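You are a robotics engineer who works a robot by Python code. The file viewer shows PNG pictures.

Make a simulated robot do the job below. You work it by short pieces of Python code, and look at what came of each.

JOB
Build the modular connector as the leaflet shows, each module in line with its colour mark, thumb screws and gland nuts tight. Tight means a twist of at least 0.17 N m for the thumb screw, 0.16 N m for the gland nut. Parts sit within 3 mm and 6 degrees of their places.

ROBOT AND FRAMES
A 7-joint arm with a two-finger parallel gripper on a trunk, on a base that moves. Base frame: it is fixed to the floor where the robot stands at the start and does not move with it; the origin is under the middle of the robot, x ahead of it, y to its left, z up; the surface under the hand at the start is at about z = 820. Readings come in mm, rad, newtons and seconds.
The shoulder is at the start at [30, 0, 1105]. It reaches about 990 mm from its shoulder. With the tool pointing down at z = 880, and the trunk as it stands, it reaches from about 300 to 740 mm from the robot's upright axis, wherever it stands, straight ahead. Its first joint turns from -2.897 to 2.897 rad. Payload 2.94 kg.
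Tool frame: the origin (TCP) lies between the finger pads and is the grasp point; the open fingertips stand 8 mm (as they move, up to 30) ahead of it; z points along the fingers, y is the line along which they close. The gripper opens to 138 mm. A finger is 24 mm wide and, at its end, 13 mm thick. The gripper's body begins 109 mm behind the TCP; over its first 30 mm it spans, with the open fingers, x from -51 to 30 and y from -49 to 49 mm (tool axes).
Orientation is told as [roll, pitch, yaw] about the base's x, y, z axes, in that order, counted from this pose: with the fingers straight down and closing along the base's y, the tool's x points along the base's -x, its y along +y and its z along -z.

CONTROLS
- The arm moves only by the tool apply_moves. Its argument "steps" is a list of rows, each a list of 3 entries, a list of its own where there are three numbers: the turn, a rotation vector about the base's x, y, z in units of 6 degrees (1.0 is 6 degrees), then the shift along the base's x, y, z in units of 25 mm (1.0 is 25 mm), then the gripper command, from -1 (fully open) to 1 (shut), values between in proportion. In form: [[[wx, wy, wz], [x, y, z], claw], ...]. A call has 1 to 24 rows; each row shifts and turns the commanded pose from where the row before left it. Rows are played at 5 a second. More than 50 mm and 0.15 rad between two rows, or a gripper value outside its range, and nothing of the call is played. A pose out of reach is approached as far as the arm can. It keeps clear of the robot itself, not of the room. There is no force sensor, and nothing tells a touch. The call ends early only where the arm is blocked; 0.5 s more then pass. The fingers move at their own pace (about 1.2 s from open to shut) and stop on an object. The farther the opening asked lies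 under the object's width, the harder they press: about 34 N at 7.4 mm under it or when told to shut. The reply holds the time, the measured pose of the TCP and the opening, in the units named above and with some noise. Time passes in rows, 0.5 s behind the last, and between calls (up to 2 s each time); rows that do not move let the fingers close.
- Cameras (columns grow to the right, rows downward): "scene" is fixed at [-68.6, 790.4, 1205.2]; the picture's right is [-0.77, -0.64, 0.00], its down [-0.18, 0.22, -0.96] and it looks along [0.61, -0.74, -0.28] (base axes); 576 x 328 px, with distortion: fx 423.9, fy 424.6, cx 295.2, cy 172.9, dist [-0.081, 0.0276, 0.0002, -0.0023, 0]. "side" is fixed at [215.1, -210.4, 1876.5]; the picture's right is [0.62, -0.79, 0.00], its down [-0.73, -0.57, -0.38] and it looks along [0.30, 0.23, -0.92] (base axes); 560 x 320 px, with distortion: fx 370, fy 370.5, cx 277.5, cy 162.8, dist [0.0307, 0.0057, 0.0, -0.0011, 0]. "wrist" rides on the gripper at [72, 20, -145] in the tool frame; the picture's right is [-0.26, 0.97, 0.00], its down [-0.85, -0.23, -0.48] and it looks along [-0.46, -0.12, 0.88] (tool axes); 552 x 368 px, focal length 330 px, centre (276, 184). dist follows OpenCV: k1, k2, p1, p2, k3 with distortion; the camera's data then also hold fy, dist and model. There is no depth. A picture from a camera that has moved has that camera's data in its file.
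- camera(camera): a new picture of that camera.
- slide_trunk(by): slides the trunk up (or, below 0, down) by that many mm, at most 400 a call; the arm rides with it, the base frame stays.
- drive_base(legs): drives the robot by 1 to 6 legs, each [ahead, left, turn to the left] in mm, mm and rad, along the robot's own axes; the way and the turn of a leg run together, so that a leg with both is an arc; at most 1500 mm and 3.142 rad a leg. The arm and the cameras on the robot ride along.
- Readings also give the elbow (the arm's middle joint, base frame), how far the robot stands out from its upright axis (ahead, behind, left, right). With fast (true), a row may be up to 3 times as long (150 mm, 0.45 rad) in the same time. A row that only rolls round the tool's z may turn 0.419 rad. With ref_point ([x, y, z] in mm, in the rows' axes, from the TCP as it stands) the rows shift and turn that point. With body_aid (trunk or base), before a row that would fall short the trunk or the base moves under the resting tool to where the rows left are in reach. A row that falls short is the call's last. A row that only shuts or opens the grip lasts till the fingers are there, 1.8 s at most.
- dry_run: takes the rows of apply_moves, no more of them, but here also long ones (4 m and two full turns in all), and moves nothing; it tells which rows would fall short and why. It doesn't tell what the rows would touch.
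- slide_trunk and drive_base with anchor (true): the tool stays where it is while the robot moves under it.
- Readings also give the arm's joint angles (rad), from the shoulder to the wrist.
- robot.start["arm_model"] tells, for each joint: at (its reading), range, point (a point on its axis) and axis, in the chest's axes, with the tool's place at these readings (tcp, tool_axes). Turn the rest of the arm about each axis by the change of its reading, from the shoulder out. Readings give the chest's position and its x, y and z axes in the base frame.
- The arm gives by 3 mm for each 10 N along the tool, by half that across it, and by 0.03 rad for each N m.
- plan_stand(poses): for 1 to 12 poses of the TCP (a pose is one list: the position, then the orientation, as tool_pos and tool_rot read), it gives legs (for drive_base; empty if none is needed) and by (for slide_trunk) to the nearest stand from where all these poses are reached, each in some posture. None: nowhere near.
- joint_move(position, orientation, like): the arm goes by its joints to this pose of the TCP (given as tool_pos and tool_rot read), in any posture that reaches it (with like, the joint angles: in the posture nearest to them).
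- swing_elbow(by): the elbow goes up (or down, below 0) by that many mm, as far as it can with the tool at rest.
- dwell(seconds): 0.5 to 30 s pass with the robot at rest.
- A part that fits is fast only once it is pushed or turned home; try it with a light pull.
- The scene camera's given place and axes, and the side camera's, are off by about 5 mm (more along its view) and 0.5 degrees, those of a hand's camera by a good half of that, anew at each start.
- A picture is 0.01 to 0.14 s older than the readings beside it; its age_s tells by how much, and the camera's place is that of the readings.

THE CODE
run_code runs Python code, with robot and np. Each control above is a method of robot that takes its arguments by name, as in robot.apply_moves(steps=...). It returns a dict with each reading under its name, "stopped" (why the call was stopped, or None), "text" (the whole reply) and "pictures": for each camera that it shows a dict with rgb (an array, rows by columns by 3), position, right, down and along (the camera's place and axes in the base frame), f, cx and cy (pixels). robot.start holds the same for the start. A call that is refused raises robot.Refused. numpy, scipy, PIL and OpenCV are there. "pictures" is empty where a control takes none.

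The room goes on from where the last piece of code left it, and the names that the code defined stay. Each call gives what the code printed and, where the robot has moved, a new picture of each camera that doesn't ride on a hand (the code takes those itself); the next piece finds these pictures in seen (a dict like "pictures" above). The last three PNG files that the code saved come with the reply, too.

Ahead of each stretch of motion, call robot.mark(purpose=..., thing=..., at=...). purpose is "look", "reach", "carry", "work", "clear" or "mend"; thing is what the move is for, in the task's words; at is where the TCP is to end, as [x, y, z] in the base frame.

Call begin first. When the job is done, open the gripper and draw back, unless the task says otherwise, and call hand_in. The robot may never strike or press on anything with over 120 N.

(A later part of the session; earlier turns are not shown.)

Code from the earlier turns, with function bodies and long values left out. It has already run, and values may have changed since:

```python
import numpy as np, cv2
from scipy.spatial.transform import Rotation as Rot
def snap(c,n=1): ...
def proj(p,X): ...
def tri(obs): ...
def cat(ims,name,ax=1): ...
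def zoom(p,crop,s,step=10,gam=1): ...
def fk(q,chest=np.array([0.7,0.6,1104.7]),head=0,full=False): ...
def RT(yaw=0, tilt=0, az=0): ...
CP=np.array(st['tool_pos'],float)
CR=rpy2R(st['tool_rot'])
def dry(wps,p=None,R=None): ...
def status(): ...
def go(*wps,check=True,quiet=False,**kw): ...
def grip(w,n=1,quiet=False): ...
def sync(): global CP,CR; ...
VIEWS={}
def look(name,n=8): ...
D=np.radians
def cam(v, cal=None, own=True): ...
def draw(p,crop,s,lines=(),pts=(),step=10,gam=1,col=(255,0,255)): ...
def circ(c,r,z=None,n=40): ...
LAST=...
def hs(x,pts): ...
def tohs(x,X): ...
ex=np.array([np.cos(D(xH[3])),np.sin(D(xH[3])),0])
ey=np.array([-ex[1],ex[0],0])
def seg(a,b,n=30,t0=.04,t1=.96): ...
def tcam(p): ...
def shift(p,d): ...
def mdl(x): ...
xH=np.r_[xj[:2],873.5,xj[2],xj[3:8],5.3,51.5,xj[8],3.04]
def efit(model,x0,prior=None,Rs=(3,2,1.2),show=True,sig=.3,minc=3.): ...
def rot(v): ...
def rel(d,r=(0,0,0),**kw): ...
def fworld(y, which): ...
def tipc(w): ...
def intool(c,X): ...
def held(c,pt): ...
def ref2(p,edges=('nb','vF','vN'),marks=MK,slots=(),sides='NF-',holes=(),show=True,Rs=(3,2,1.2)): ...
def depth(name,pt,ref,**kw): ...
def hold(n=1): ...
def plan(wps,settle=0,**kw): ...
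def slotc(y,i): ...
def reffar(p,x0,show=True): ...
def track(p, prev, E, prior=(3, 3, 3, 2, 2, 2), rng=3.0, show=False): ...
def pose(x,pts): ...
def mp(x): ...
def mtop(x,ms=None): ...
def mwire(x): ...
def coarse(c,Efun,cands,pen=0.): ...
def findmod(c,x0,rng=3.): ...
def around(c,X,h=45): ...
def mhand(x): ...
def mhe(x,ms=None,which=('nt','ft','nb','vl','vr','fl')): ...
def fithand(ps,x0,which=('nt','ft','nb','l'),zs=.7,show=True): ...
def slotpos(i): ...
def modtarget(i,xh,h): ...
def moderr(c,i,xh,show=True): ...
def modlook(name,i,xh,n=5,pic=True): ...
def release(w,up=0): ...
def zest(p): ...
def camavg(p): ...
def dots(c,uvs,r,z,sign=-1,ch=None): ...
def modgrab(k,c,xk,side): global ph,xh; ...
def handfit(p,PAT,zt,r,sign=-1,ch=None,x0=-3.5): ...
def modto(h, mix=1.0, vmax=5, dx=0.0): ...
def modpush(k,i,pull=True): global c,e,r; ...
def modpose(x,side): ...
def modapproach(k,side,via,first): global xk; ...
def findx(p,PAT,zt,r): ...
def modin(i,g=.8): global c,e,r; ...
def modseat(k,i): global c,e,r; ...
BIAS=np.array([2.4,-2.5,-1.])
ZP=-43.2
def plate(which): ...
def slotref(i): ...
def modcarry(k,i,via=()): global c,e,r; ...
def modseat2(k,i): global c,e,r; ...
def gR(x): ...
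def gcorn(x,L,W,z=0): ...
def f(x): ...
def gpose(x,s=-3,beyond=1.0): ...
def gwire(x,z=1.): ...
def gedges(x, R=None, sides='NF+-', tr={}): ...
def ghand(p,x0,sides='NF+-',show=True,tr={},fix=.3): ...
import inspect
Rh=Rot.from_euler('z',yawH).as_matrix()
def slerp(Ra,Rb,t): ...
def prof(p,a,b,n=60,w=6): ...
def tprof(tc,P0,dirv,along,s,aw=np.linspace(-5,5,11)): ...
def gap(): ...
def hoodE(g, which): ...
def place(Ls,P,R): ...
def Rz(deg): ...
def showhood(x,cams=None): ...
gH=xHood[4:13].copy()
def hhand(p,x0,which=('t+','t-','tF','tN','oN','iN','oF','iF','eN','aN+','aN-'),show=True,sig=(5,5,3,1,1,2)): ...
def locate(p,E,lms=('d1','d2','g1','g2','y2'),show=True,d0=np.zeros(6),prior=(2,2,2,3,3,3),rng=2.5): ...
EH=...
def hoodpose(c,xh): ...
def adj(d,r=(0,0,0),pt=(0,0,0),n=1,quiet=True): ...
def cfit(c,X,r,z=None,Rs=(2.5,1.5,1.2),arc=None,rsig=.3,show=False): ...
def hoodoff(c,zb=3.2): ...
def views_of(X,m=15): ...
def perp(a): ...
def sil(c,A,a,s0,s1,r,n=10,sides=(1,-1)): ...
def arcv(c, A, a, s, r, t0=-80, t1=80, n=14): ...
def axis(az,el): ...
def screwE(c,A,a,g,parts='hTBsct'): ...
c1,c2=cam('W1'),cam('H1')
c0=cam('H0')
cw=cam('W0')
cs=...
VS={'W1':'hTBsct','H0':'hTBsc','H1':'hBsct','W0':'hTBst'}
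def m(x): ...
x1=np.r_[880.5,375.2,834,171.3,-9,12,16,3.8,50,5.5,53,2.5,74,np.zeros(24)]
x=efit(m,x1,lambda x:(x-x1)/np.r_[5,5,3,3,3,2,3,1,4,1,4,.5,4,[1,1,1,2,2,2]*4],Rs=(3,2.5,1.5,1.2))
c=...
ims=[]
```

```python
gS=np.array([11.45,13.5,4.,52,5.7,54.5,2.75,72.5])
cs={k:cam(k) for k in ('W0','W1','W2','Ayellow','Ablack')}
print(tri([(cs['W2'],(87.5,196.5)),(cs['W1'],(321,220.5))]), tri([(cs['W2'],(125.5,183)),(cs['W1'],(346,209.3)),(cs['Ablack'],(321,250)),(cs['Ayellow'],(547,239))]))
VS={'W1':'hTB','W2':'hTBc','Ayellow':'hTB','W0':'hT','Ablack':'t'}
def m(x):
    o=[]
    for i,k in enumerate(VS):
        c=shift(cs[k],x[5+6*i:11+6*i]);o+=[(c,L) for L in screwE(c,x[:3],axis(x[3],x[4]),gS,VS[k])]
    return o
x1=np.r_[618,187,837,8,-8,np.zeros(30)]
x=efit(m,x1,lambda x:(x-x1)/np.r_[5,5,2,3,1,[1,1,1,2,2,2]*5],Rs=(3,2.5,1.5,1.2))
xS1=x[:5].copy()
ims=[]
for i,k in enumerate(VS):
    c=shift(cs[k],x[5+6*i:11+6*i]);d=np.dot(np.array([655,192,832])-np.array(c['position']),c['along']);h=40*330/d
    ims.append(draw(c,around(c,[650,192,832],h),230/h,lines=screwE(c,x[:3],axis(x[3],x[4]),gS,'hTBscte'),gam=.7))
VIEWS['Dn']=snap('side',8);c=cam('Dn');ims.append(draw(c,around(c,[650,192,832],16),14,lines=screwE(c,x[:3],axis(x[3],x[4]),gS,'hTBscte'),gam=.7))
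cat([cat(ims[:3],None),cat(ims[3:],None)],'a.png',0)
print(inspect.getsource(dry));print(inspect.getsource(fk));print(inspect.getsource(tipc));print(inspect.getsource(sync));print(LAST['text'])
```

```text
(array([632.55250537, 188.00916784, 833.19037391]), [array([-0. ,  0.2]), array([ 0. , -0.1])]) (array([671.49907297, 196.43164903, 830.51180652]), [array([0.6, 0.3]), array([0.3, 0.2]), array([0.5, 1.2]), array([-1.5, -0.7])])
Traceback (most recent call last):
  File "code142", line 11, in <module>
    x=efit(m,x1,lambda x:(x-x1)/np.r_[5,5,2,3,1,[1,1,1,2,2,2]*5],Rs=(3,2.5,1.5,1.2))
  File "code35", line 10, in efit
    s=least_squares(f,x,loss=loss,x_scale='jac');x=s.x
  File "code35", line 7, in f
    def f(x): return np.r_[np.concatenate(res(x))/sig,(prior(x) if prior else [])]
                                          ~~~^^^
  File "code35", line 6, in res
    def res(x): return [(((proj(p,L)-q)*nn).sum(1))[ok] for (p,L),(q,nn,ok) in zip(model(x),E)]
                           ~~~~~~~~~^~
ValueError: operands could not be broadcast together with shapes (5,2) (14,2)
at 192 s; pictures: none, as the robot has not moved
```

```python
def screwE(c,A,a,g,parts='hTBsct',ref=None):
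    rh,lh,rs,s1,rc,s2,rt,L=g;o=[];A0,a0=ref if ref is not None else (A,a)
    front=(np.array(c['position'])-(A0+a0*lh))@a0>0
    top=(np.array(c['position'])-A0)@a0<0
    if 'h' in parts: o+=sil(c,A,a,0,lh,rh,8)
    if 'T' in parts: o+=[arcv(c,A,a,0,rh,100,260) if top else arcv(c,A,a,0,rh)]
    if 'U' in parts: o+=[arcv(c,A,a,0,rh)]
    if 'B' in parts: o+=([arcv(c,A,a,lh,rh,100,140,5),arcv(c,A,a,lh,rh,220,260,5)] if front else [arcv(c,A,a,lh,rh)])
    if 's' in parts: o+=sil(c,A,a,lh+14,s1-3,rs,14)
    if 'c' in parts: o+=[arcv(c,A,a,s1,rc,-70,70,8),arcv(c,A,a,s2,rc,-70,70,8)]
    if 't' in parts: o+=sil(c,A,a,s2+5,L,rt,8)
    if 'e' in parts: o+=[arcv(c,A,a,L,rt,-50,50,5)]
    return o
x1=np.r_[619.5,185.5,837,11.5,-8,np.zeros(30)]
def m(x):
    o=[]
    for i,k in enumerate(VS):
        c=shift(cs[k],x[5+6*i:11+6*i]);o+=[(c,L) for L in screwE(c,x[:3],axis(x[3],x[4]),gS,VS[k],ref=(x1[:3]+[-3,0,0],axis(x1[3],x1[4])) if k=='W1' else (x1[:3],axis(x1[3],x1[4])))]
    return o
x=efit(m,x1,lambda x:(x-x1)/np.r_[5,5,2,3,1,[1,1,1,2,2,2]*5],Rs=(3,2.5,1.5,1.2))
xS1=x[:5].copy()
ims=[]
for i,k in enumerate(VS):
    c=shift(cs[k],x[5+6*i:11+6*i]);d=np.dot(np.array([655,192,832])-np.array(c['position']),c['along']);h=40*330/d
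    ims.append(draw(c,around(c,[650,192,832],h),230/h,lines=screwE(c,x[:3],axis(x[3],x[4]),gS,'hTBscte'),gam=.7))
VIEWS['Dn']=snap('side',8);c=cam('Dn');ims.append(draw(c,around(c,[650,192,832],16),14,lines=screwE(c,x[:3],axis(x[3],x[4]),gS,'hTBscte'),gam=.7))
cat([cat(ims[:3],None),cat(ims[3:],None)],'a.png',0)
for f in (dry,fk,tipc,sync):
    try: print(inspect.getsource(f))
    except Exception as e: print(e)
print(LAST['text'])
```

```text
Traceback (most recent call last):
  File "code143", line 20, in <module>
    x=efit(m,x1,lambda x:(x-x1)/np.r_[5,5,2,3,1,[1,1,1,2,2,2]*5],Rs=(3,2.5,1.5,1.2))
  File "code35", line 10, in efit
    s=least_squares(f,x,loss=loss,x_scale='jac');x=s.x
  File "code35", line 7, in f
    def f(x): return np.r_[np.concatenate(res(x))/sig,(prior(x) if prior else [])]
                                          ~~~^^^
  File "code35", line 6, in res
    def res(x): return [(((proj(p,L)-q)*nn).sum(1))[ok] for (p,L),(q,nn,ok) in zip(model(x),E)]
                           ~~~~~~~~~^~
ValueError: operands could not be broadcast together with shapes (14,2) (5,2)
at 192 s; pictures: none, as the robot has not moved
```

```python
VS={'W1':'hU','W2':'hTBc','Ayellow':'hTB','W0':'hT','Ablack':'t'}
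x=efit(m,x1,lambda x:(x-x1)/np.r_[5,5,2,3,1,[1,1,1,2,2,2]*5],Rs=(3,2.5,1.5,1.2))
xS1=x[:5].copy()
ims=[]
for i,k in enumerate(VS):
    c=shift(cs[k],x[5+6*i:11+6*i]);d=np.dot(np.array([655,192,832])-np.array(c['position']),c['along']);h=40*330/d
    ims.append(draw(c,around(c,[650,192,832],h),230/h,lines=screwE(c,x[:3],axis(x[3],x[4]),gS,'hTBscte'),gam=.7))
VIEWS['Dn']=snap('side',8);c=cam('Dn');ims.append(draw(c,around(c,[650,192,832],16),14,lines=screwE(c,x[:3],axis(x[3],x[4]),gS,'hTBscte'),gam=.7))
cat([cat(ims[:3],None),cat(ims[3:],None)],'a.png',0)
print(LAST['text'])
```

```text
x [619.11 186.99 836.73  10.57  -7.66  -0.67  -0.21   0.24  -0.42   0.75  -0.46   0.13   0.42   0.82  -0.07   0.82  -0.44   0.99  -0.63  -1.18  -0.04   0.42
  -0.51  -0.33  -0.43  -0.1   -0.44   0.45  -0.46  -0.11   0.79   0.28   0.36   0.01   0.12] n 174 rms 0.34 bad edges [(11, 0.52), (15, -1.07), (17, -0.54)]
clock: 192.2
tool_pos: [533.1, -234.3, 926.9]
tool_rot: [0.001, 0.006, 0.096]
width: 49.9
joint angles: [0.922, 0.96, 0.595, 1.087, -0.511, 1.236, -0.461]
elbow: [222.1, -96.1, 1286.5]
joints allow a turn about the tool's z of: [3.84, -2.793]
trunk travel left (down, up): [-325.0, 129.0]
robot x, y, heading: [-12.0, 138.5, 0.0]
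stands out: [596.0, 283.0, 283.0, 424.0]
chest position: [-10.3, 137.8, 1104.7]
chest axes: [[1.0, 0.0018, -0.0002], [-0.0018, 1.0, 0.0001], [0.0003, -0.0001, 1.0]]
at 192 s; pictures: a.png
```

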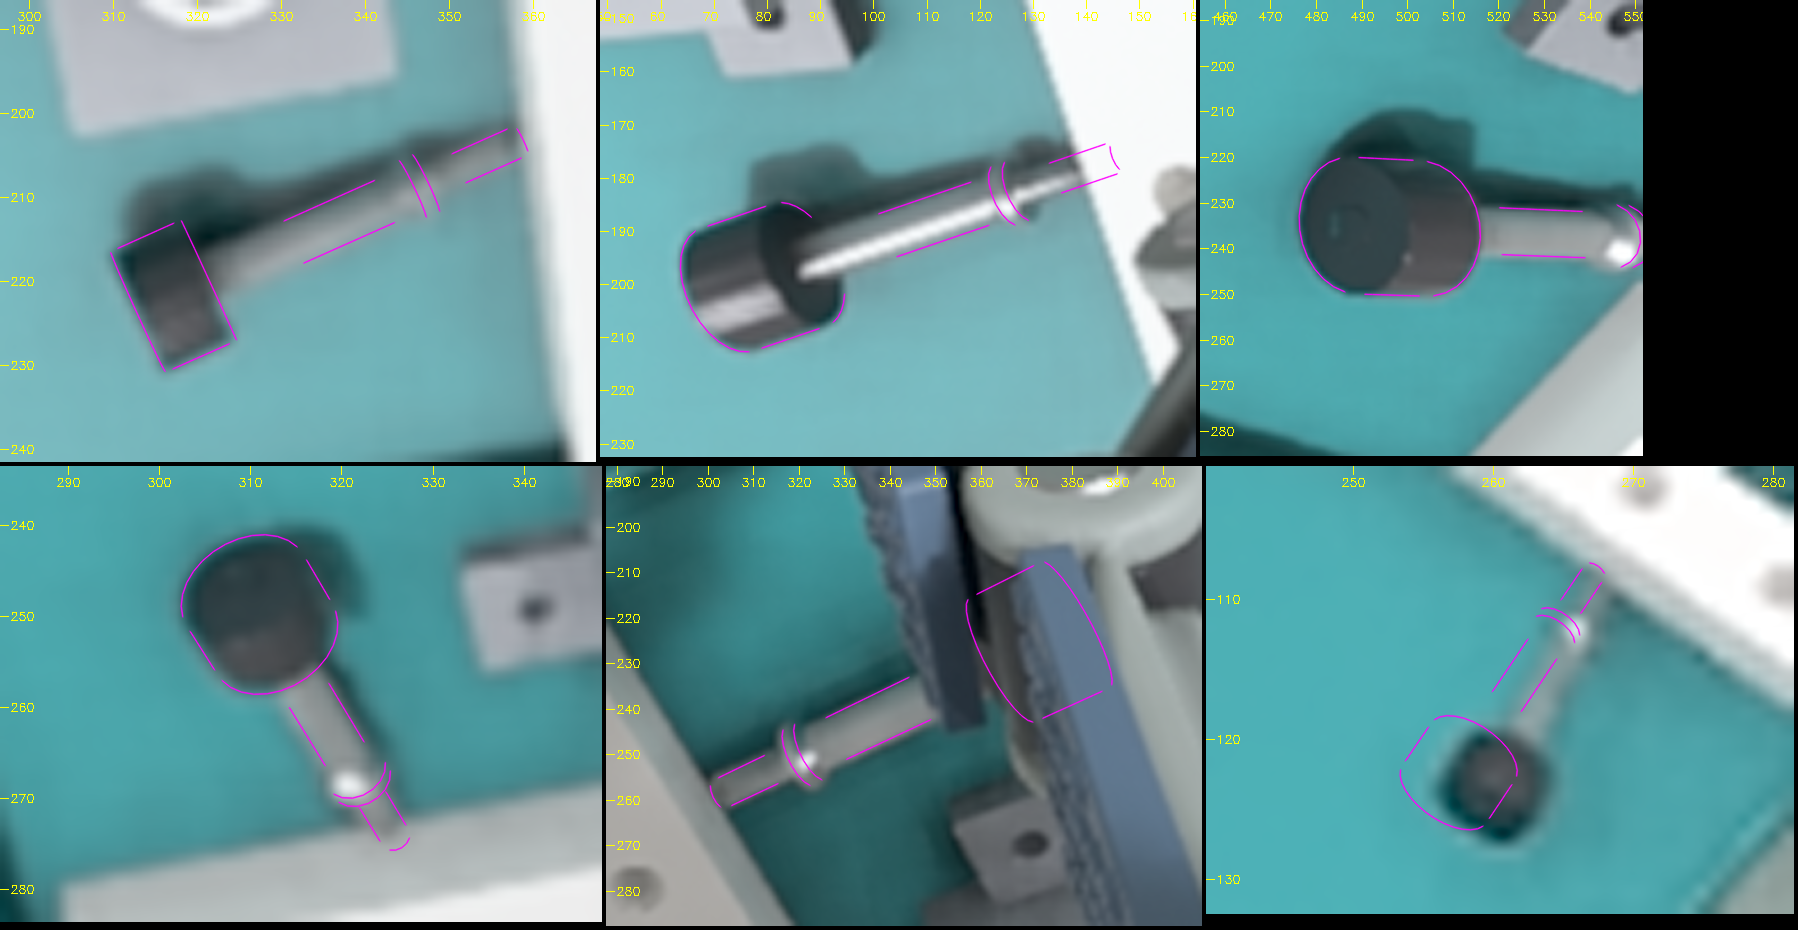

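```python
cat([draw(cam(k),around(cam(k),[650,192,832],16),14,lines=screwE(cam(k),xS1[:3],axis(xS1[3],xS1[4]),gS,'hTBscte'),gam=.7) for k in ('D','Dn')],'a.png')
print(tipc(23),tipc(34),tipc(18))
a=axis(xS1[3],xS1[4]);Hc=xS1[:3]+6.75*a
R1=RT(D(xS1[3]),D(22.3),D(xS1[3]));P1=Hc-R1[:,2]*(tipc(23)-5)
Rp=RT(D(95.7),D(60),D(5.7-90));Hf=hs(xH,[[78,0,66]])[0];Pp=Hf-Rp[:,2]*(tipc(23)-5)
print(P1,Pp)
Pu=Hf+[0,0,22]
print(dry([(CP+[0,0,50],CR),(P1+[0,0,60],R1),(P1,R1),(P1+[-10,0,100],R1),(Pp+[0,60,40],Rp),(Pp,Rp),(Pu,RT(D(95.7))),(Pu,RT(D(0))),(Pu,RT(D(-95.7)))]))
```

```text
31.14228634059948 31.15992560283777 31.00584810925204
[615.93379678 186.40074132 860.02231269] [ 619.64238988 -203.58146527  952.57114317]
would fall short: row 8, 9 (row 8: the arm is stretched; short by 3.0 mm and 1.623 rad; the last pose is in reach with the trunk moved by 50.0 mm; with body_aid the robot looks for a place from which the rows are in reach)
at 192 s; pictures: scene, side, a.png
```

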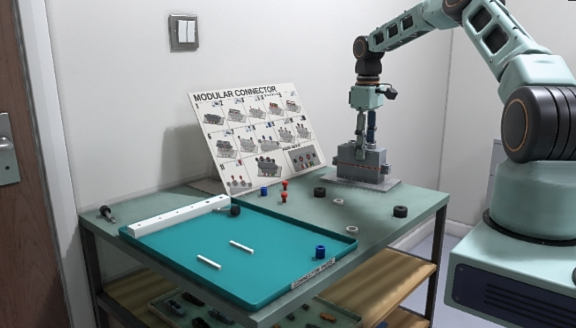

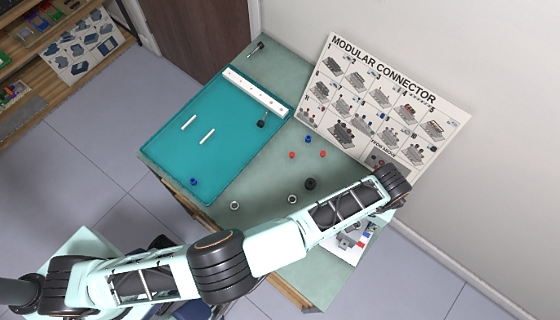

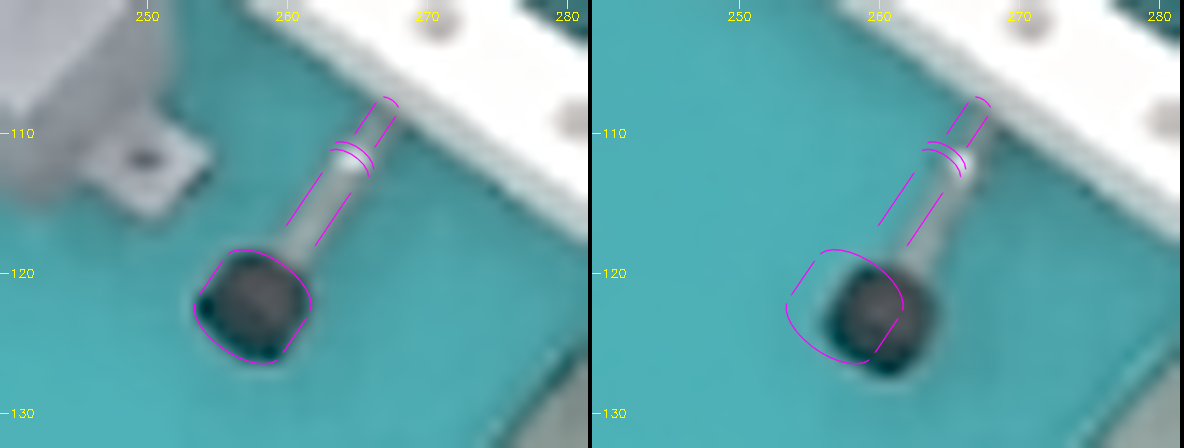

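```python
c=cam('Dn');c0=cam('D')
x1=np.r_[621,179,836.7,16.5,-7.7]
x=efit(lambda x:[(c,L) for L in screwE(c,x[:3],axis(x[3],x[4]),gS,'hTBs',ref=(x1[:3],axis(x1[3],x1[4])))],x1,lambda x:np.r_[(x-x1)/[5,5,.3,3,.3],(x[:2]+72.5*axis(x[3],x[4])[:2]-[689.5,198.7])/1.5],Rs=(1.5,1.2))
xS1=x.copy()
robot.mark(purpose='clear',thing='hood',at=[float(v) for v in CP+[0,0,55]])
grip(66,quiet=True)
rel([0,0,55],vmax=25)
p=look('H10')
c=locate(p,EH[:2]+[hs(xH,seg([-104.7,-57.2,ZP],[-104.7,-20,ZP],12))],lms=('d1','d2','g2','y2'));hoodoff(c)
cat([draw(c,(0,0,552,368),2.4,lines=place(hoodE(gH,['t+','t-','tF','tN','oN','oF','eN','aN']),xH[:3]+[0,0,3.2],Rh))],'a.png')
```

```text
x [621.79 177.55 836.71  16.78  -7.72] n 72 rms 0.1 bad edges []
t 194.2 cmd [ 531.6 -233.3  983.4] read [534.4, -236.5, 982.0] cam-cmd [ 3.47 -3.66  0.02] rot err mrad [-0.6 -0.8 -0.5] w 66.1 q [0.925, 0.918, 0.637, 1.012, -0.511, 1.349, -0.475]
shift [-0.96  0.66 -0.91 -1.29 -0.05 -2.42] rms 0.06 {'d1': array([-0.,  0.]), 'd2': array([-0. ,  0.1]), 'g2': array([-0., -0.]), 'y2': array([ 0., -0.])} [-0.01, -0.04]
-78 [-0.73  0.34] 3.42 0.48
-30 [-0.77  0.48] 12.7 0.18
30 [-0.64 -0.02] 12.89 0.29
at 194 s; pictures: scene, side, a.png
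```

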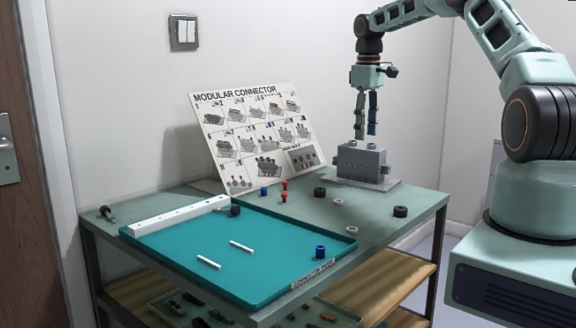

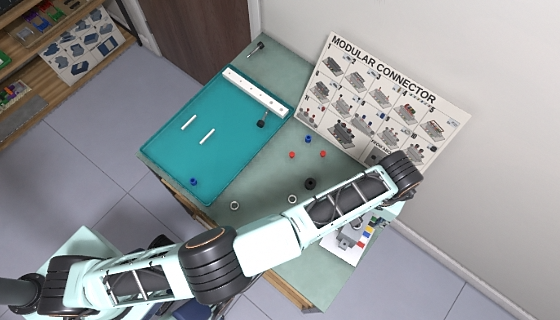

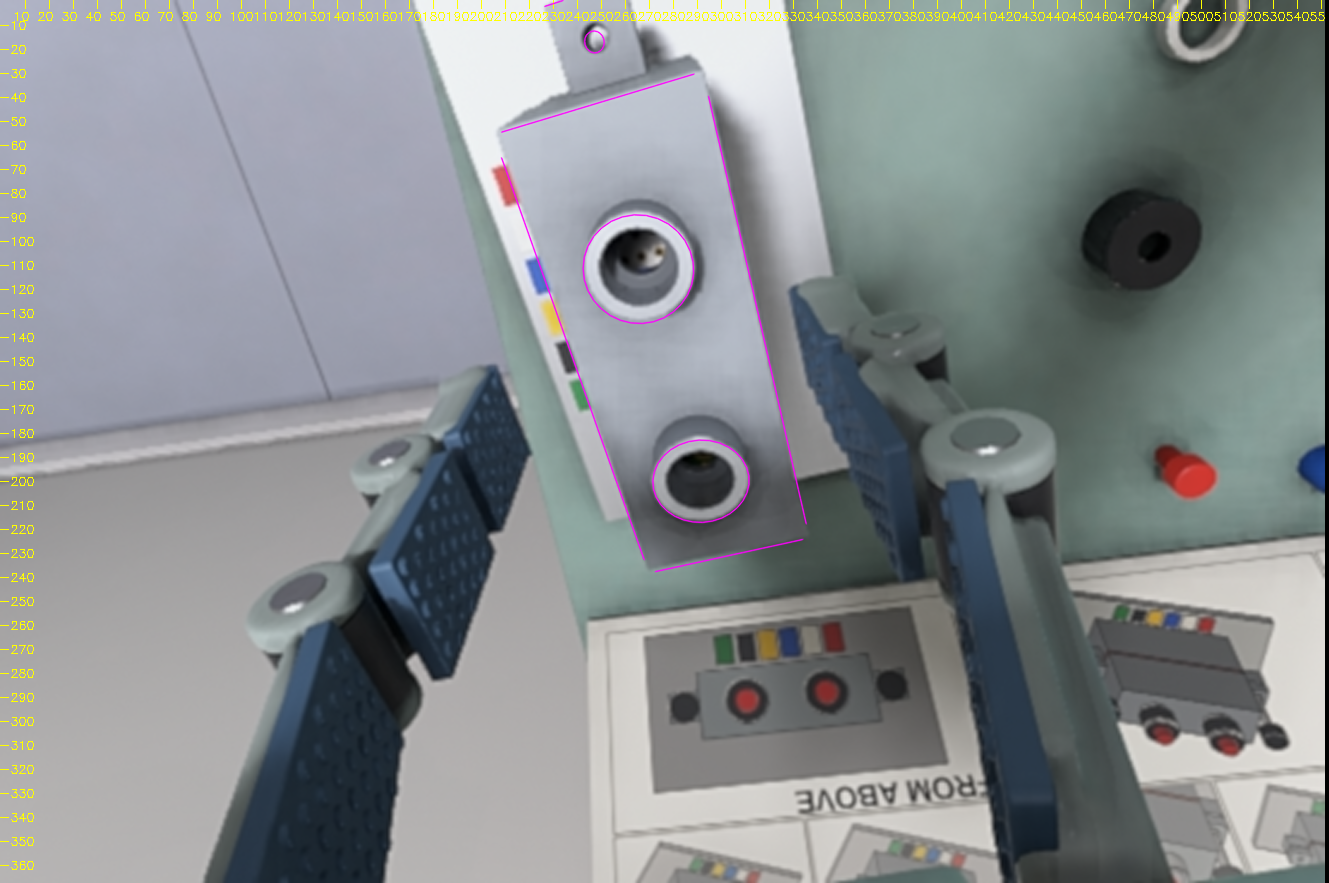

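```python
a=axis(xS1[3],xS1[4]);Hc=xS1[:3]+6.75*a
R1=RT(D(xS1[3]),D(22.3),D(xS1[3]));P1=Hc-R1[:,2]*(tipc(23)-5)
robot.mark(purpose='reach',thing='thumb screw',at=[float(v) for v in P1-BIAS])
pre=P1-BIAS-R1[:,2]*32
go((np.array([560,-100,990.]),slerp(CR,R1,.35),42),(pre-R1[:,2]*35+[0,-25,0],R1,42),(pre,R1,42),settle=1)
p=look('S1a');c=cam(p)
cat([draw(c,(120,40,420,280),4,lines=screwE(c,xS1[:3],a,gS,'hTBscte'),gam=.8)],'a.png')
```

```text
t 197.2 cmd [604.7 175.6 890.6] read [607.2, 172.2, 890.2] cam-cmd [ 2.28 -2.88 -0.7 ] rot err mrad [ 4.9  3.  -0.2] w 42.1 q [0.436, 0.684, 0.581, 1.815, -0.607, 0.412, 0.201]
at 197 s; pictures: scene, side, a.png
```

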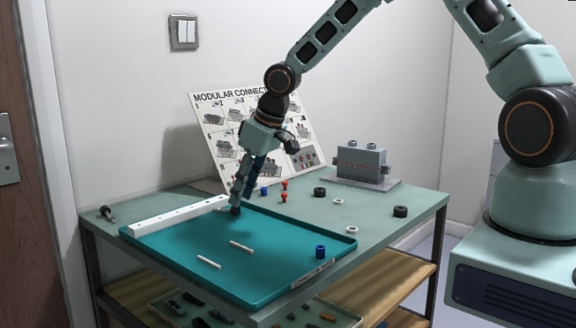

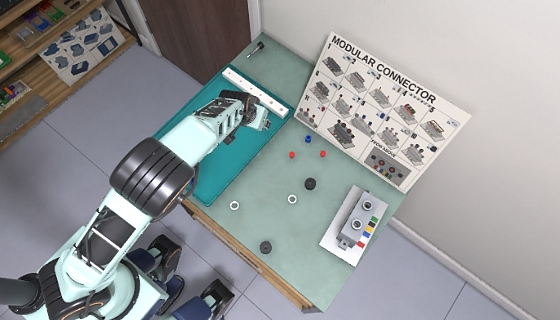

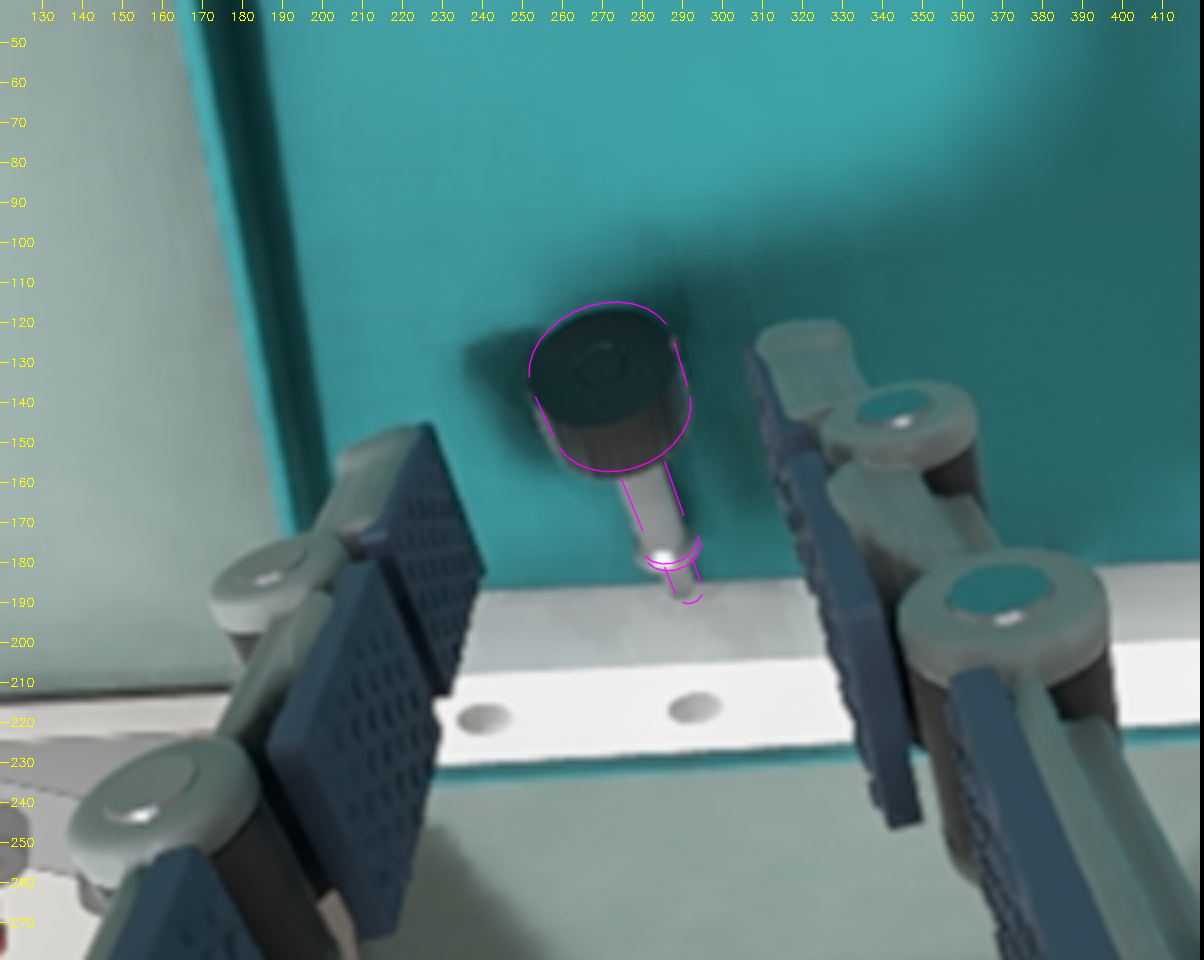

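```python
c=camavg(p)
x1=xS1.copy()
x=efit(lambda x:[(c,L) for L in screwE(c,x[:3],axis(x[3],x[4]),gS,'hUBs',ref=(x1[:3],axis(x1[3],x1[4])))],x1,lambda x:(x-x1)/[5,5,.5,3,.3],Rs=(2.5,1.5,1.2))
a=axis(x[3],x[4]);Hc=x[:3]+6.75*a
print('head in tool',intool(c,Hc),'axis in tool',a@c['tR'])
d=CR@(intool(c,Hc)-[0,0,tipc(23)-5]);dyaw=x[3]-xS1[3]
print(d,dyaw)
cat([draw(c,(230,90,330,210),7,lines=screwE(c,x[:3],a,gS,'hTUBscte'),gam=.6)],'a.png')
xS1=x
```

```text
x [623.45 177.74 836.67  15.82  -7.65] n 71 rms 0.57 bad edges [(0, 0.99), (1, -0.9), (4, -0.35)]
head in tool [-1.5989428  -0.29196995 59.11830247] axis in tool [-0.86704216 -0.01730313  0.49793423]
[ 13.4805443    3.76097156 -29.9030019 ] -0.9684340742339881
at 197 s; pictures: a.png
```

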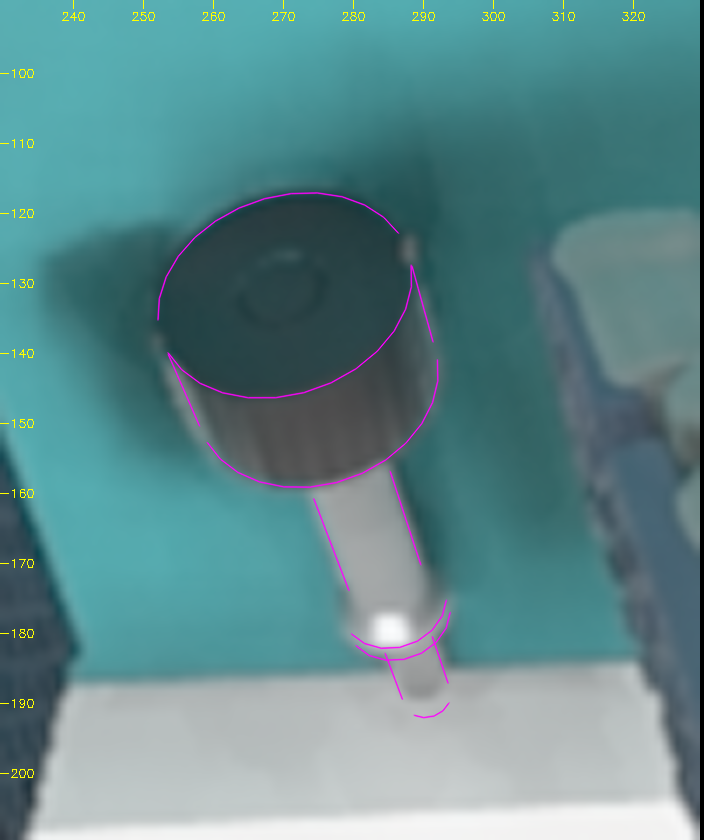

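```python
d=CR@(intool(c,Hc)-[-0.3,0,tipc(23)-4.8])
go((CP+d,rot((0,0,-0.7))@CR,36),vmax=20)
grip(12)
p=look('S1b');tc=tcam(p)
def shand(p,x0,parts='hUBsc',g=None,show=True,sig=(2,1,2,3,2)):
    # x: head top centre in the tool frame, beta (deg, from tool z toward -x), gamma (deg toward y)
    tc=tcam(p);g=gS if g is None else g
    mm=lambda x:[(tc,L) for L in screwE(tc,x[:3],sax(x),g,parts,ref=(x0[:3],sax(x0)))]
    x=efit(mm,x0,lambda x:(x-x0)/np.array(sig),Rs=(2.5,1.5,1.2),show=show);return x
def sax(x): return np.array([-np.sin(D(x[3]))*np.cos(D(x[4])),np.sin(D(x[4])),np.cos(D(x[3]))*np.cos(D(x[4]))])
x0=np.r_[np.array([-0.3,0,26.3])-6.75*sax([0,0,0,60,0]),60,0]
gS[0]=(LAST['width']+.2)/2;print(gS)
xs=shand(p,x0)
cat([draw(tc,(220,100,340,240),6,lines=screwE(tc,xs[:3],sax(xs),gS,'hTUBscte'),gam=.6),zoom(p,(220,100,340,240),6,gam=.6)],'a.png')
```

```text
t 198.2 cmd [617.8 179.3 860.8] read [621.3, 174.5, 859.0] cam-cmd [ 2.52 -4.88 -0.52] rot err mrad [4.7 2.5 3.6] w 36.2 q [0.375, 0.759, 0.517, 1.766, -0.637, 0.374, 0.232]
t 199.0 cmd [617.8 179.3 860.8] read [621.2, 174.5, 859.3] cam-cmd [ 2.39 -4.92 -0.24] rot err mrad [4.4 1.8 3.6] w 23.2 q [0.374, 0.757, 0.517, 1.766, -0.637, 0.374, 0.232]
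[11.7  13.5   4.   52.    5.7  54.5   2.75 72.5 ]
x [ 5.8  -0.34 23.26 60.57  0.66] n 79 rms 0.63 bad edges [(0, 0.51), (1, -1.09), (5, 0.95)]
at 199 s; pictures: scene, side, a.png
```

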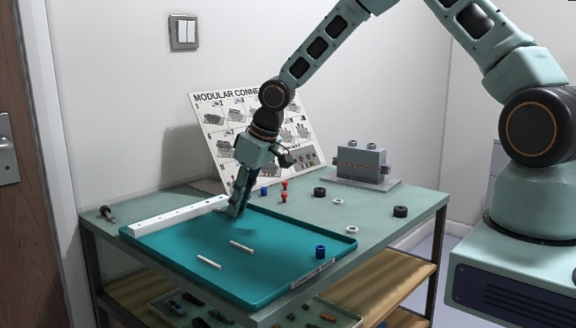

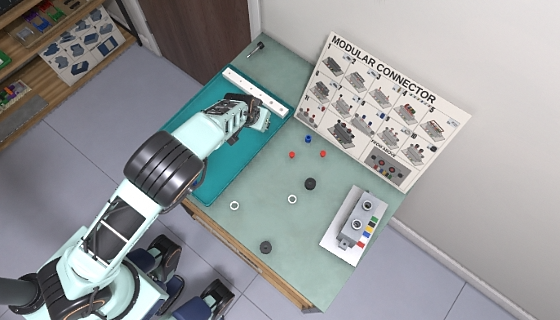

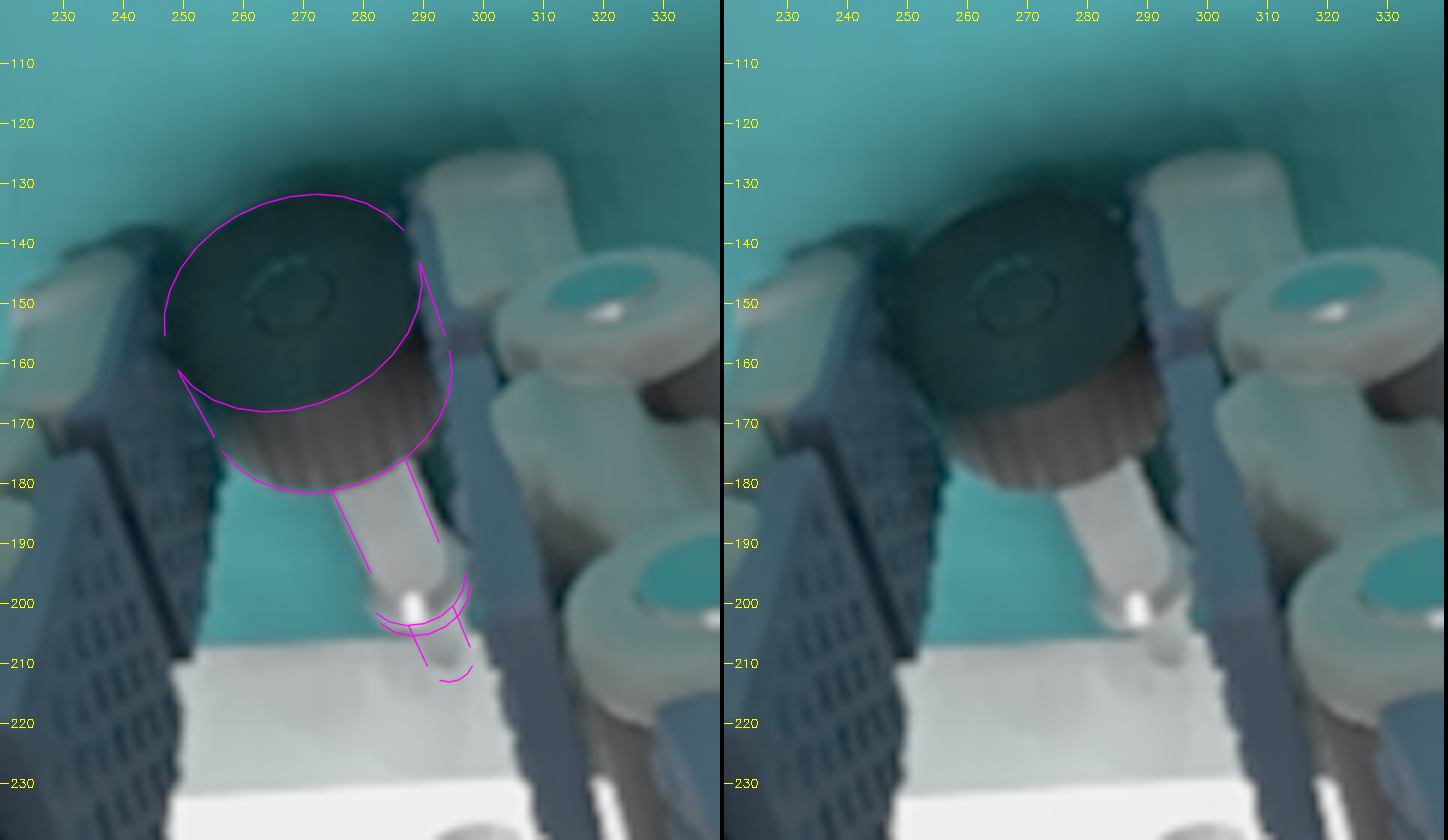

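```python
Ls=71.5
tipT=xs[:3]+Ls*sax(xs)
def upright(aT,R):
    # smallest turn of R that makes the held axis aT point straight down
    v=R@aT;ax=np.cross(v,[0,0,-1.]);s=np.linalg.norm(ax);return Rot.from_rotvec(ax/s*np.arctan2(s,-v[2])).as_matrix()@R if s>1e-9 else R
Rp=upright(sax(xs),RT(D(95.7),D(60),D(5.7-90)))
holeF=hs(xH,[[78-.2,-.2,11.0]])[0]
Pp=holeF-Rp@tipT
pre=Pp-BIAS+[0,0,10]
wps=[(CP+[-12,-8,65],slerp(CR,Rp,.1),12),(np.array([612,10,990.]),slerp(CR,Rp,.72),12),(pre+[8,45,14],Rp,12),(pre,Rp,12)]
rows,poses=plan(wps)
for P_,R_,_ in poses: print((P_+BIAS).round(0),(P_+BIAS+R_@tipT).round(0))
print(len(rows))
```

```text
[617. 174. 879.] [686. 197. 844.]
[610. 166. 916.] [677. 190. 875.]
[609. 152. 930.] [671. 177. 884.]
[610. 135. 938.] [666. 160. 886.]
[610. 116. 946.] [662. 141. 888.]
[611.  98. 953.] [657. 121. 890.]
[612.  80. 960.] [652. 100. 893.]
[612.  61. 968.] [647.  78. 896.]
[613.  43. 975.] [642.  56. 900.]
[614.  25. 981.] [637.  32. 904.]
[615.   5. 986.] [633.   7. 907.]
[618. -37. 988.] [631. -40. 908.]
[621. -78. 988.] [630. -88. 908.]
[ 624. -120.  987.] [ 630. -137.  908.]
[ 626. -161.  984.] [ 628. -184.  907.]
[ 621. -190.  977.] [ 624. -213.  899.]
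[ 619. -203.  972.] [ 622. -226.  894.]
17
at 199 s; pictures: none, as the robot has not moved
```

```python
robot.mark(purpose='carry',thing='thumb screw',at=[float(v) for v in Pp-BIAS+[0,0,-11]])
go(*wps,settle=1)
p=look('S1c');c=cam(p);tc=tcam(p)
HO=xH[:3]+[0,0,3.2]
EL=place(hoodE(gH,['t+','tF','t-','vF+','b+','eF','aF','aF+','aF-','oF','oN']),HO,Rh)
im=draw(c,(100,40,460,330),3.4,lines=EL+[held(c,np.zeros(3))+L_@c['tR'].T for L_ in screwE(tc,xs[:3],sax(xs),gS,'hTUBscte')],gam=.7)
cat([im],'a.png')
```

```text
t 203.0 cmd [ 616.6 -200.9  973.4] read [616.5, -202.8, 971.5] cam-cmd [ 0.71 -1.36 -1.39] rot err mrad [ 0.5 -1.  -0.6] w 23.2 q [0.353, 0.887, 0.262, 1.424, -1.492, 1.168, -0.951]
at 203 s; pictures: scene, side, a.png
```

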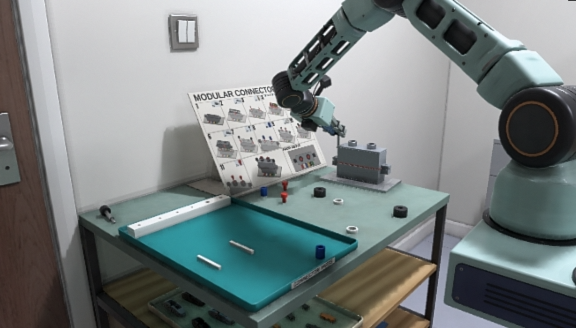

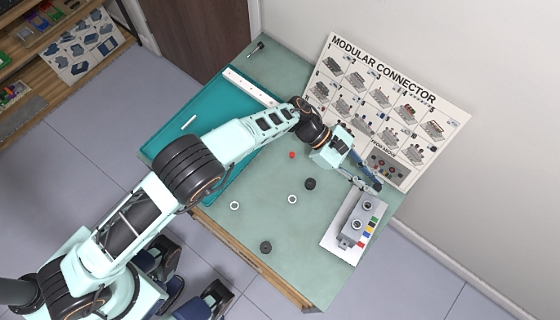

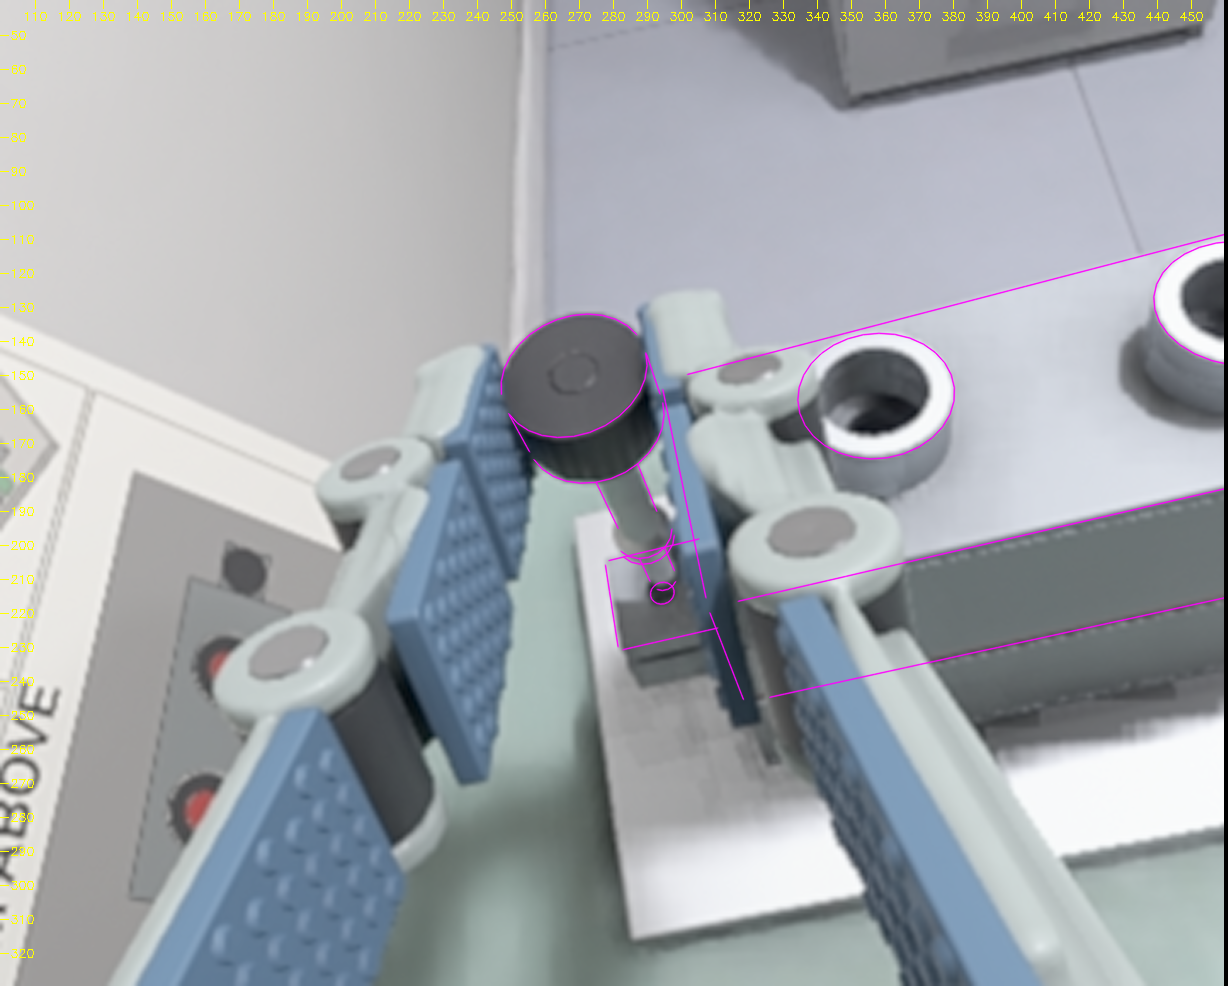

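```python
EF=place(hoodE(gH,['aF','aF+','oN','iN','iF','eF']),HO,Rh)+[L[:28] for L in place(hoodE(gH,['t+','t-']),HO,Rh)]+[hs(xH,seg([104.7,-40,ZP],[104.7,57.2,ZP],25)),hs(xH,seg([104.7,57.2,ZP],[65,57.2,ZP],15)),hs(xH,seg([10,57.2,ZP],[-50,57.2,ZP],15))]
EF[1]=EF[1][:6];EF[5]=circ(holeF,3.6,n=20)[:11]
c=track(p,None,EF,show=True);print([round(float(np.median(r)),2) if len(r) else None for r in efit.res])
xs2=shand(p,xs,'hTUBsc')
cat([draw(c,(265,170,315,245),12,lines=EF+[circ(holeF,3.6)]+[held(c,np.zeros(3))+L_@c['tR'].T for L_ in screwE(tc,xs2[:3],sax(xs2),gS,'hTUBscte')],gam=.6),zoom(p,(265,170,315,245),12,gam=.6),zoom(snap('scene',8),(322,120,366,180),14)],'a.png')
print('tip',tohs(xH,held(c,xs2[:3]+Ls*sax(xs2))),'axis',Rh.T@c['tR']@sax(xs2))
```

```text
shift [-0.06  0.03 -1.54 -4.55  4.44  1.35] rms 0.35
[1.13, 0.87, 0.12, -0.02, 0.0, 0.63, -0.19, 0.14, -0.08, -0.26, 0.04]
x [ 5.62 -0.21 23.42 59.75  0.35] n 93 rms 0.49 bad edges [(0, 0.76), (1, -0.78)]
tip [76.15607727 -0.2262356  18.92524088] axis [ 0.00162678 -0.0180858  -0.99983512]
at 203 s; pictures: a.png
```

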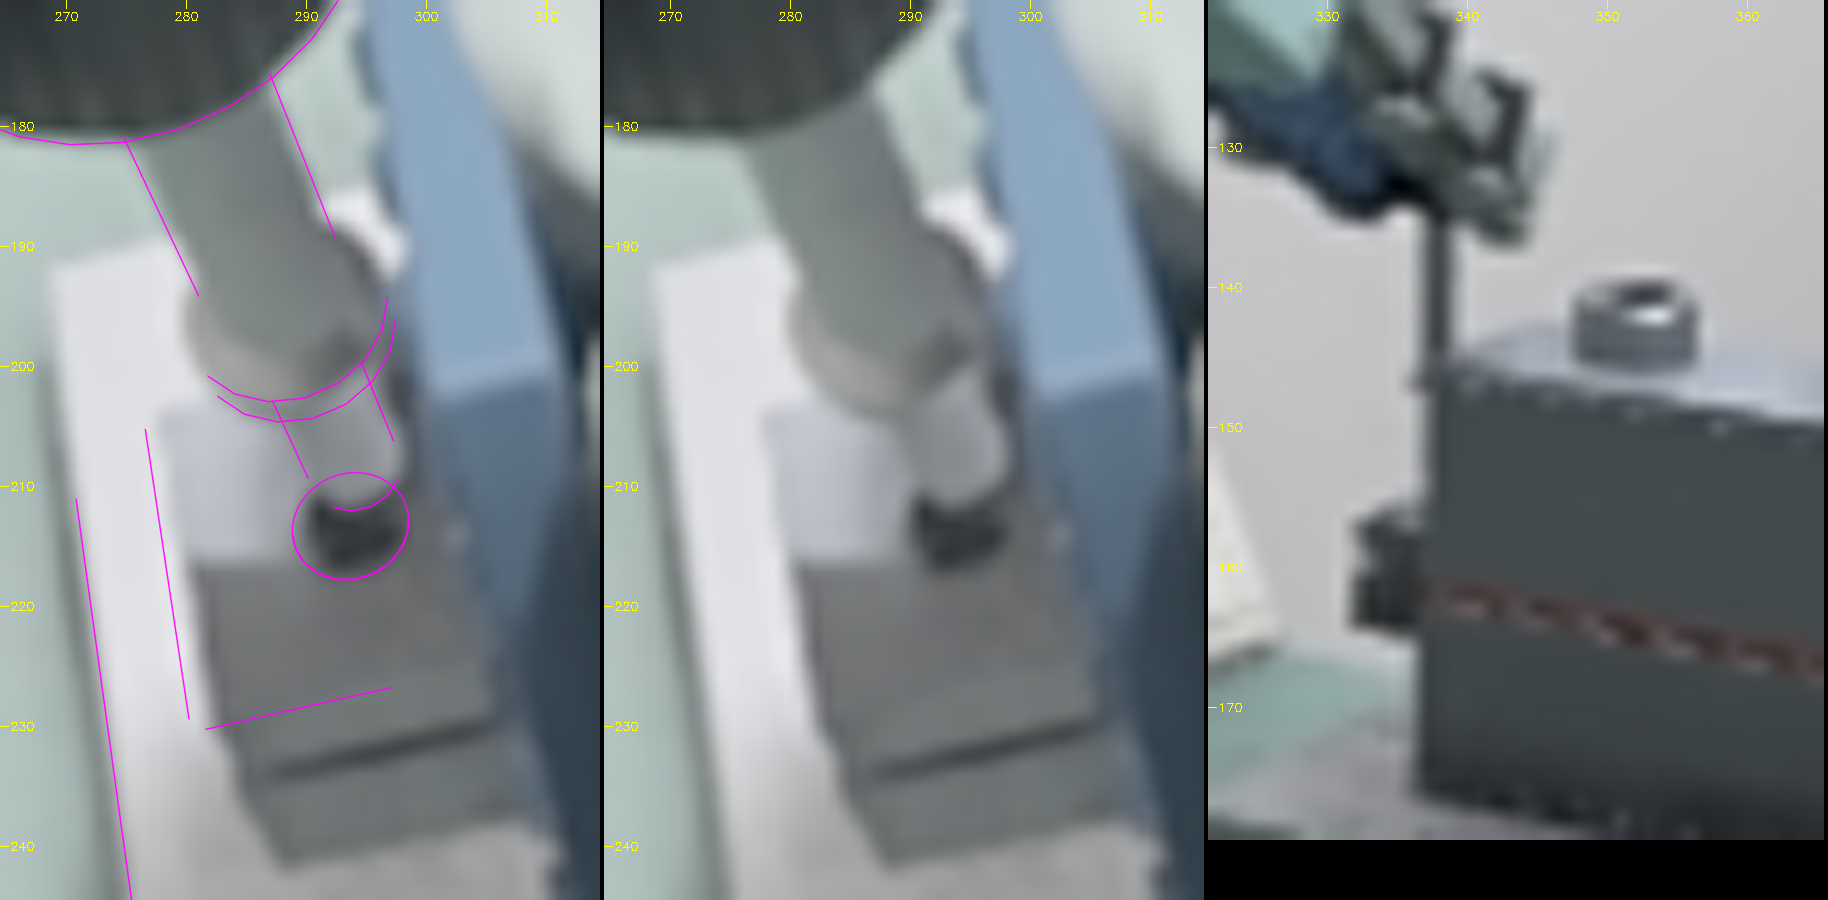

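```python
tipT=xs2[:3]+Ls*sax(xs2)
adj(1.3*ex+0.1*ey+[0,0,-6.],0.8*ex,tipT,n=3)
def scr(name,hole=holeF,E=None,crop=(265,170,315,245),parts='TUBsc'):
    p=look(name);c=track(p,None,EF if E is None else E,show=True);x=shand(p,xs2,parts)
    print('tip',tohs(xH,held(c,x[:3]+Ls*sax(x))).round(2),'axis',(Rh.T@c['tR']@sax(x)).round(3));status()
    cat([draw(c,crop,12,lines=[circ(hole,3.6)]+[held(c,np.zeros(3))+L_@c['tR'].T for L_ in screwE(tcam(p),x[:3],sax(x),np.r_[gS[:7],Ls],'hTUBscte')],gam=.6),zoom(p,crop,12,gam=.6)],'a.png')
    return c,x
c,x=scr('S1d')
```

```text
shift [ 0.83 -0.7  -1.12 -5.1   2.11  0.17] rms 0.3
x [ 5.71 -0.18 23.23 59.76  0.34] n 81 rms 0.44 bad edges [(5, 0.68)]
tip [79.47 -0.35 12.33] axis [ 0.004 -0.005 -1.   ]
t 204.0 cmd [ 618.  -201.7  967.7] read [620.3, -203.6, 965.0] cam-cmd [ 1.76 -0.73 -2.59] rot err mrad [ 0.5 -0.6 -0.7] w 23.2 q [0.354, 0.902, 0.265, 1.405, -1.485, 1.159, -0.96]
at 204 s; pictures: scene, side, a.png
```

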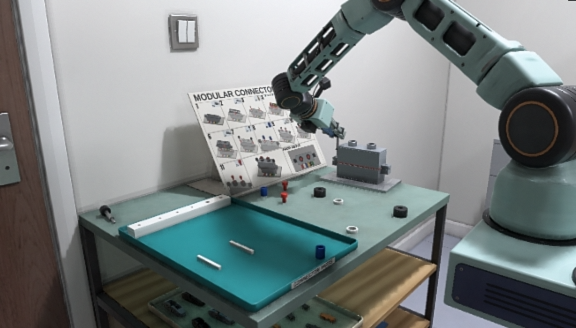

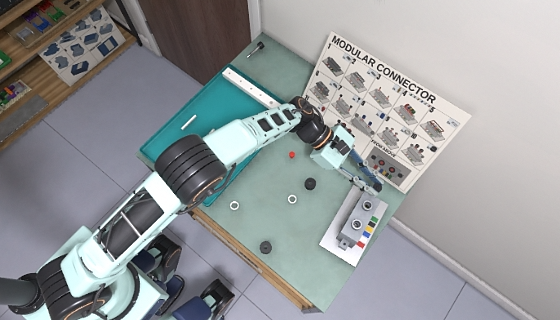

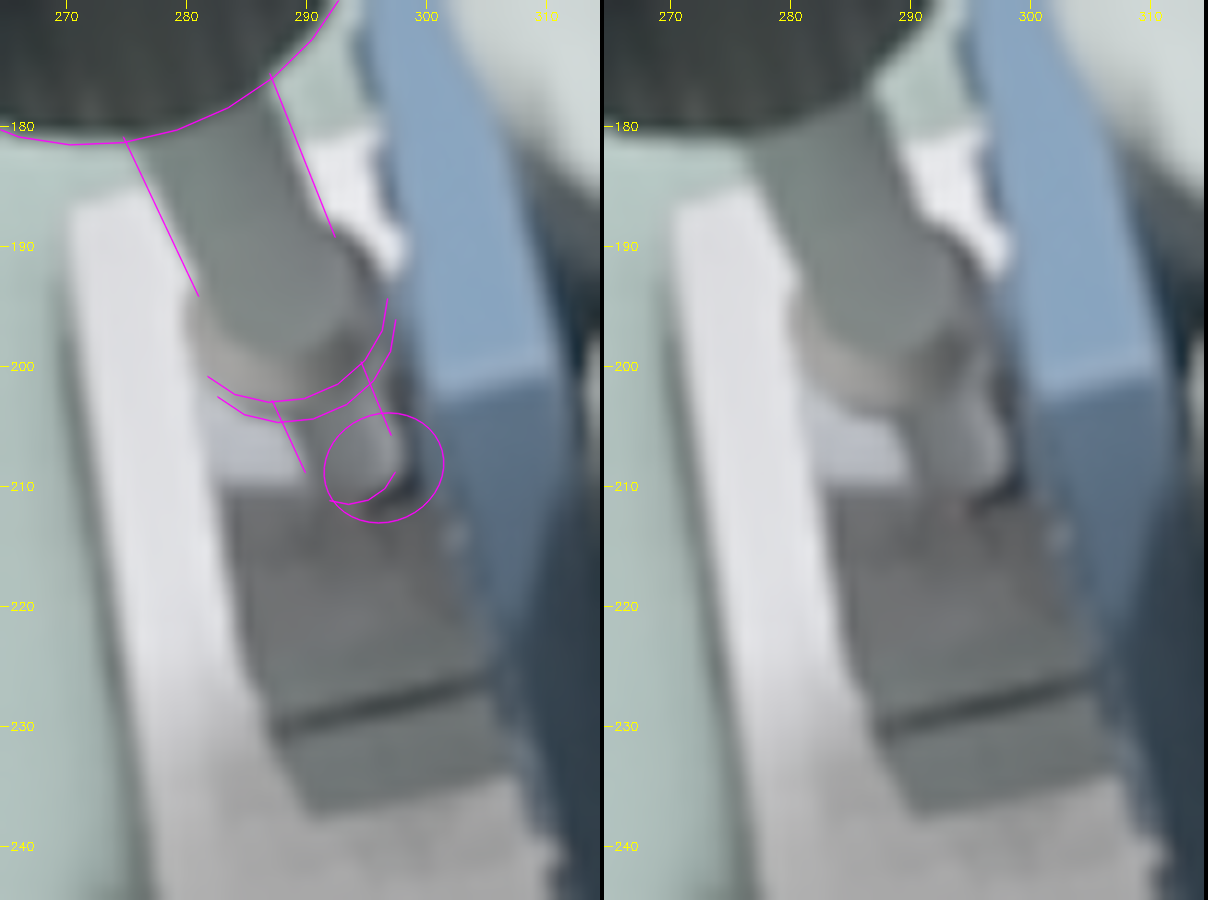

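```python
adj(-1.75*ex+0.1*ey,n=1)
c,x=scr('S1e')
```

```text
shift [ 0.92 -0.76 -0.98 -5.28  3.62  1.99] rms 0.33
x [ 5.75 -0.16 23.12 59.84  0.27] n 78 rms 0.42 bad edges [(3, 0.43)]
tip [77.45 -0.5  12.78] axis [ 0.006 -0.004 -1.   ]
t 204.6 cmd [ 616.2 -201.8  967.7] read [618.9, -204.6, 964.4] cam-cmd [ 1.24 -1.1  -2.38] rot err mrad [ 0.3 -3.5 -1.5] w 23.2 q [0.356, 0.897, 0.264, 1.415, -1.487, 1.155, -0.953]
at 205 s; pictures: scene, side, a.png
```

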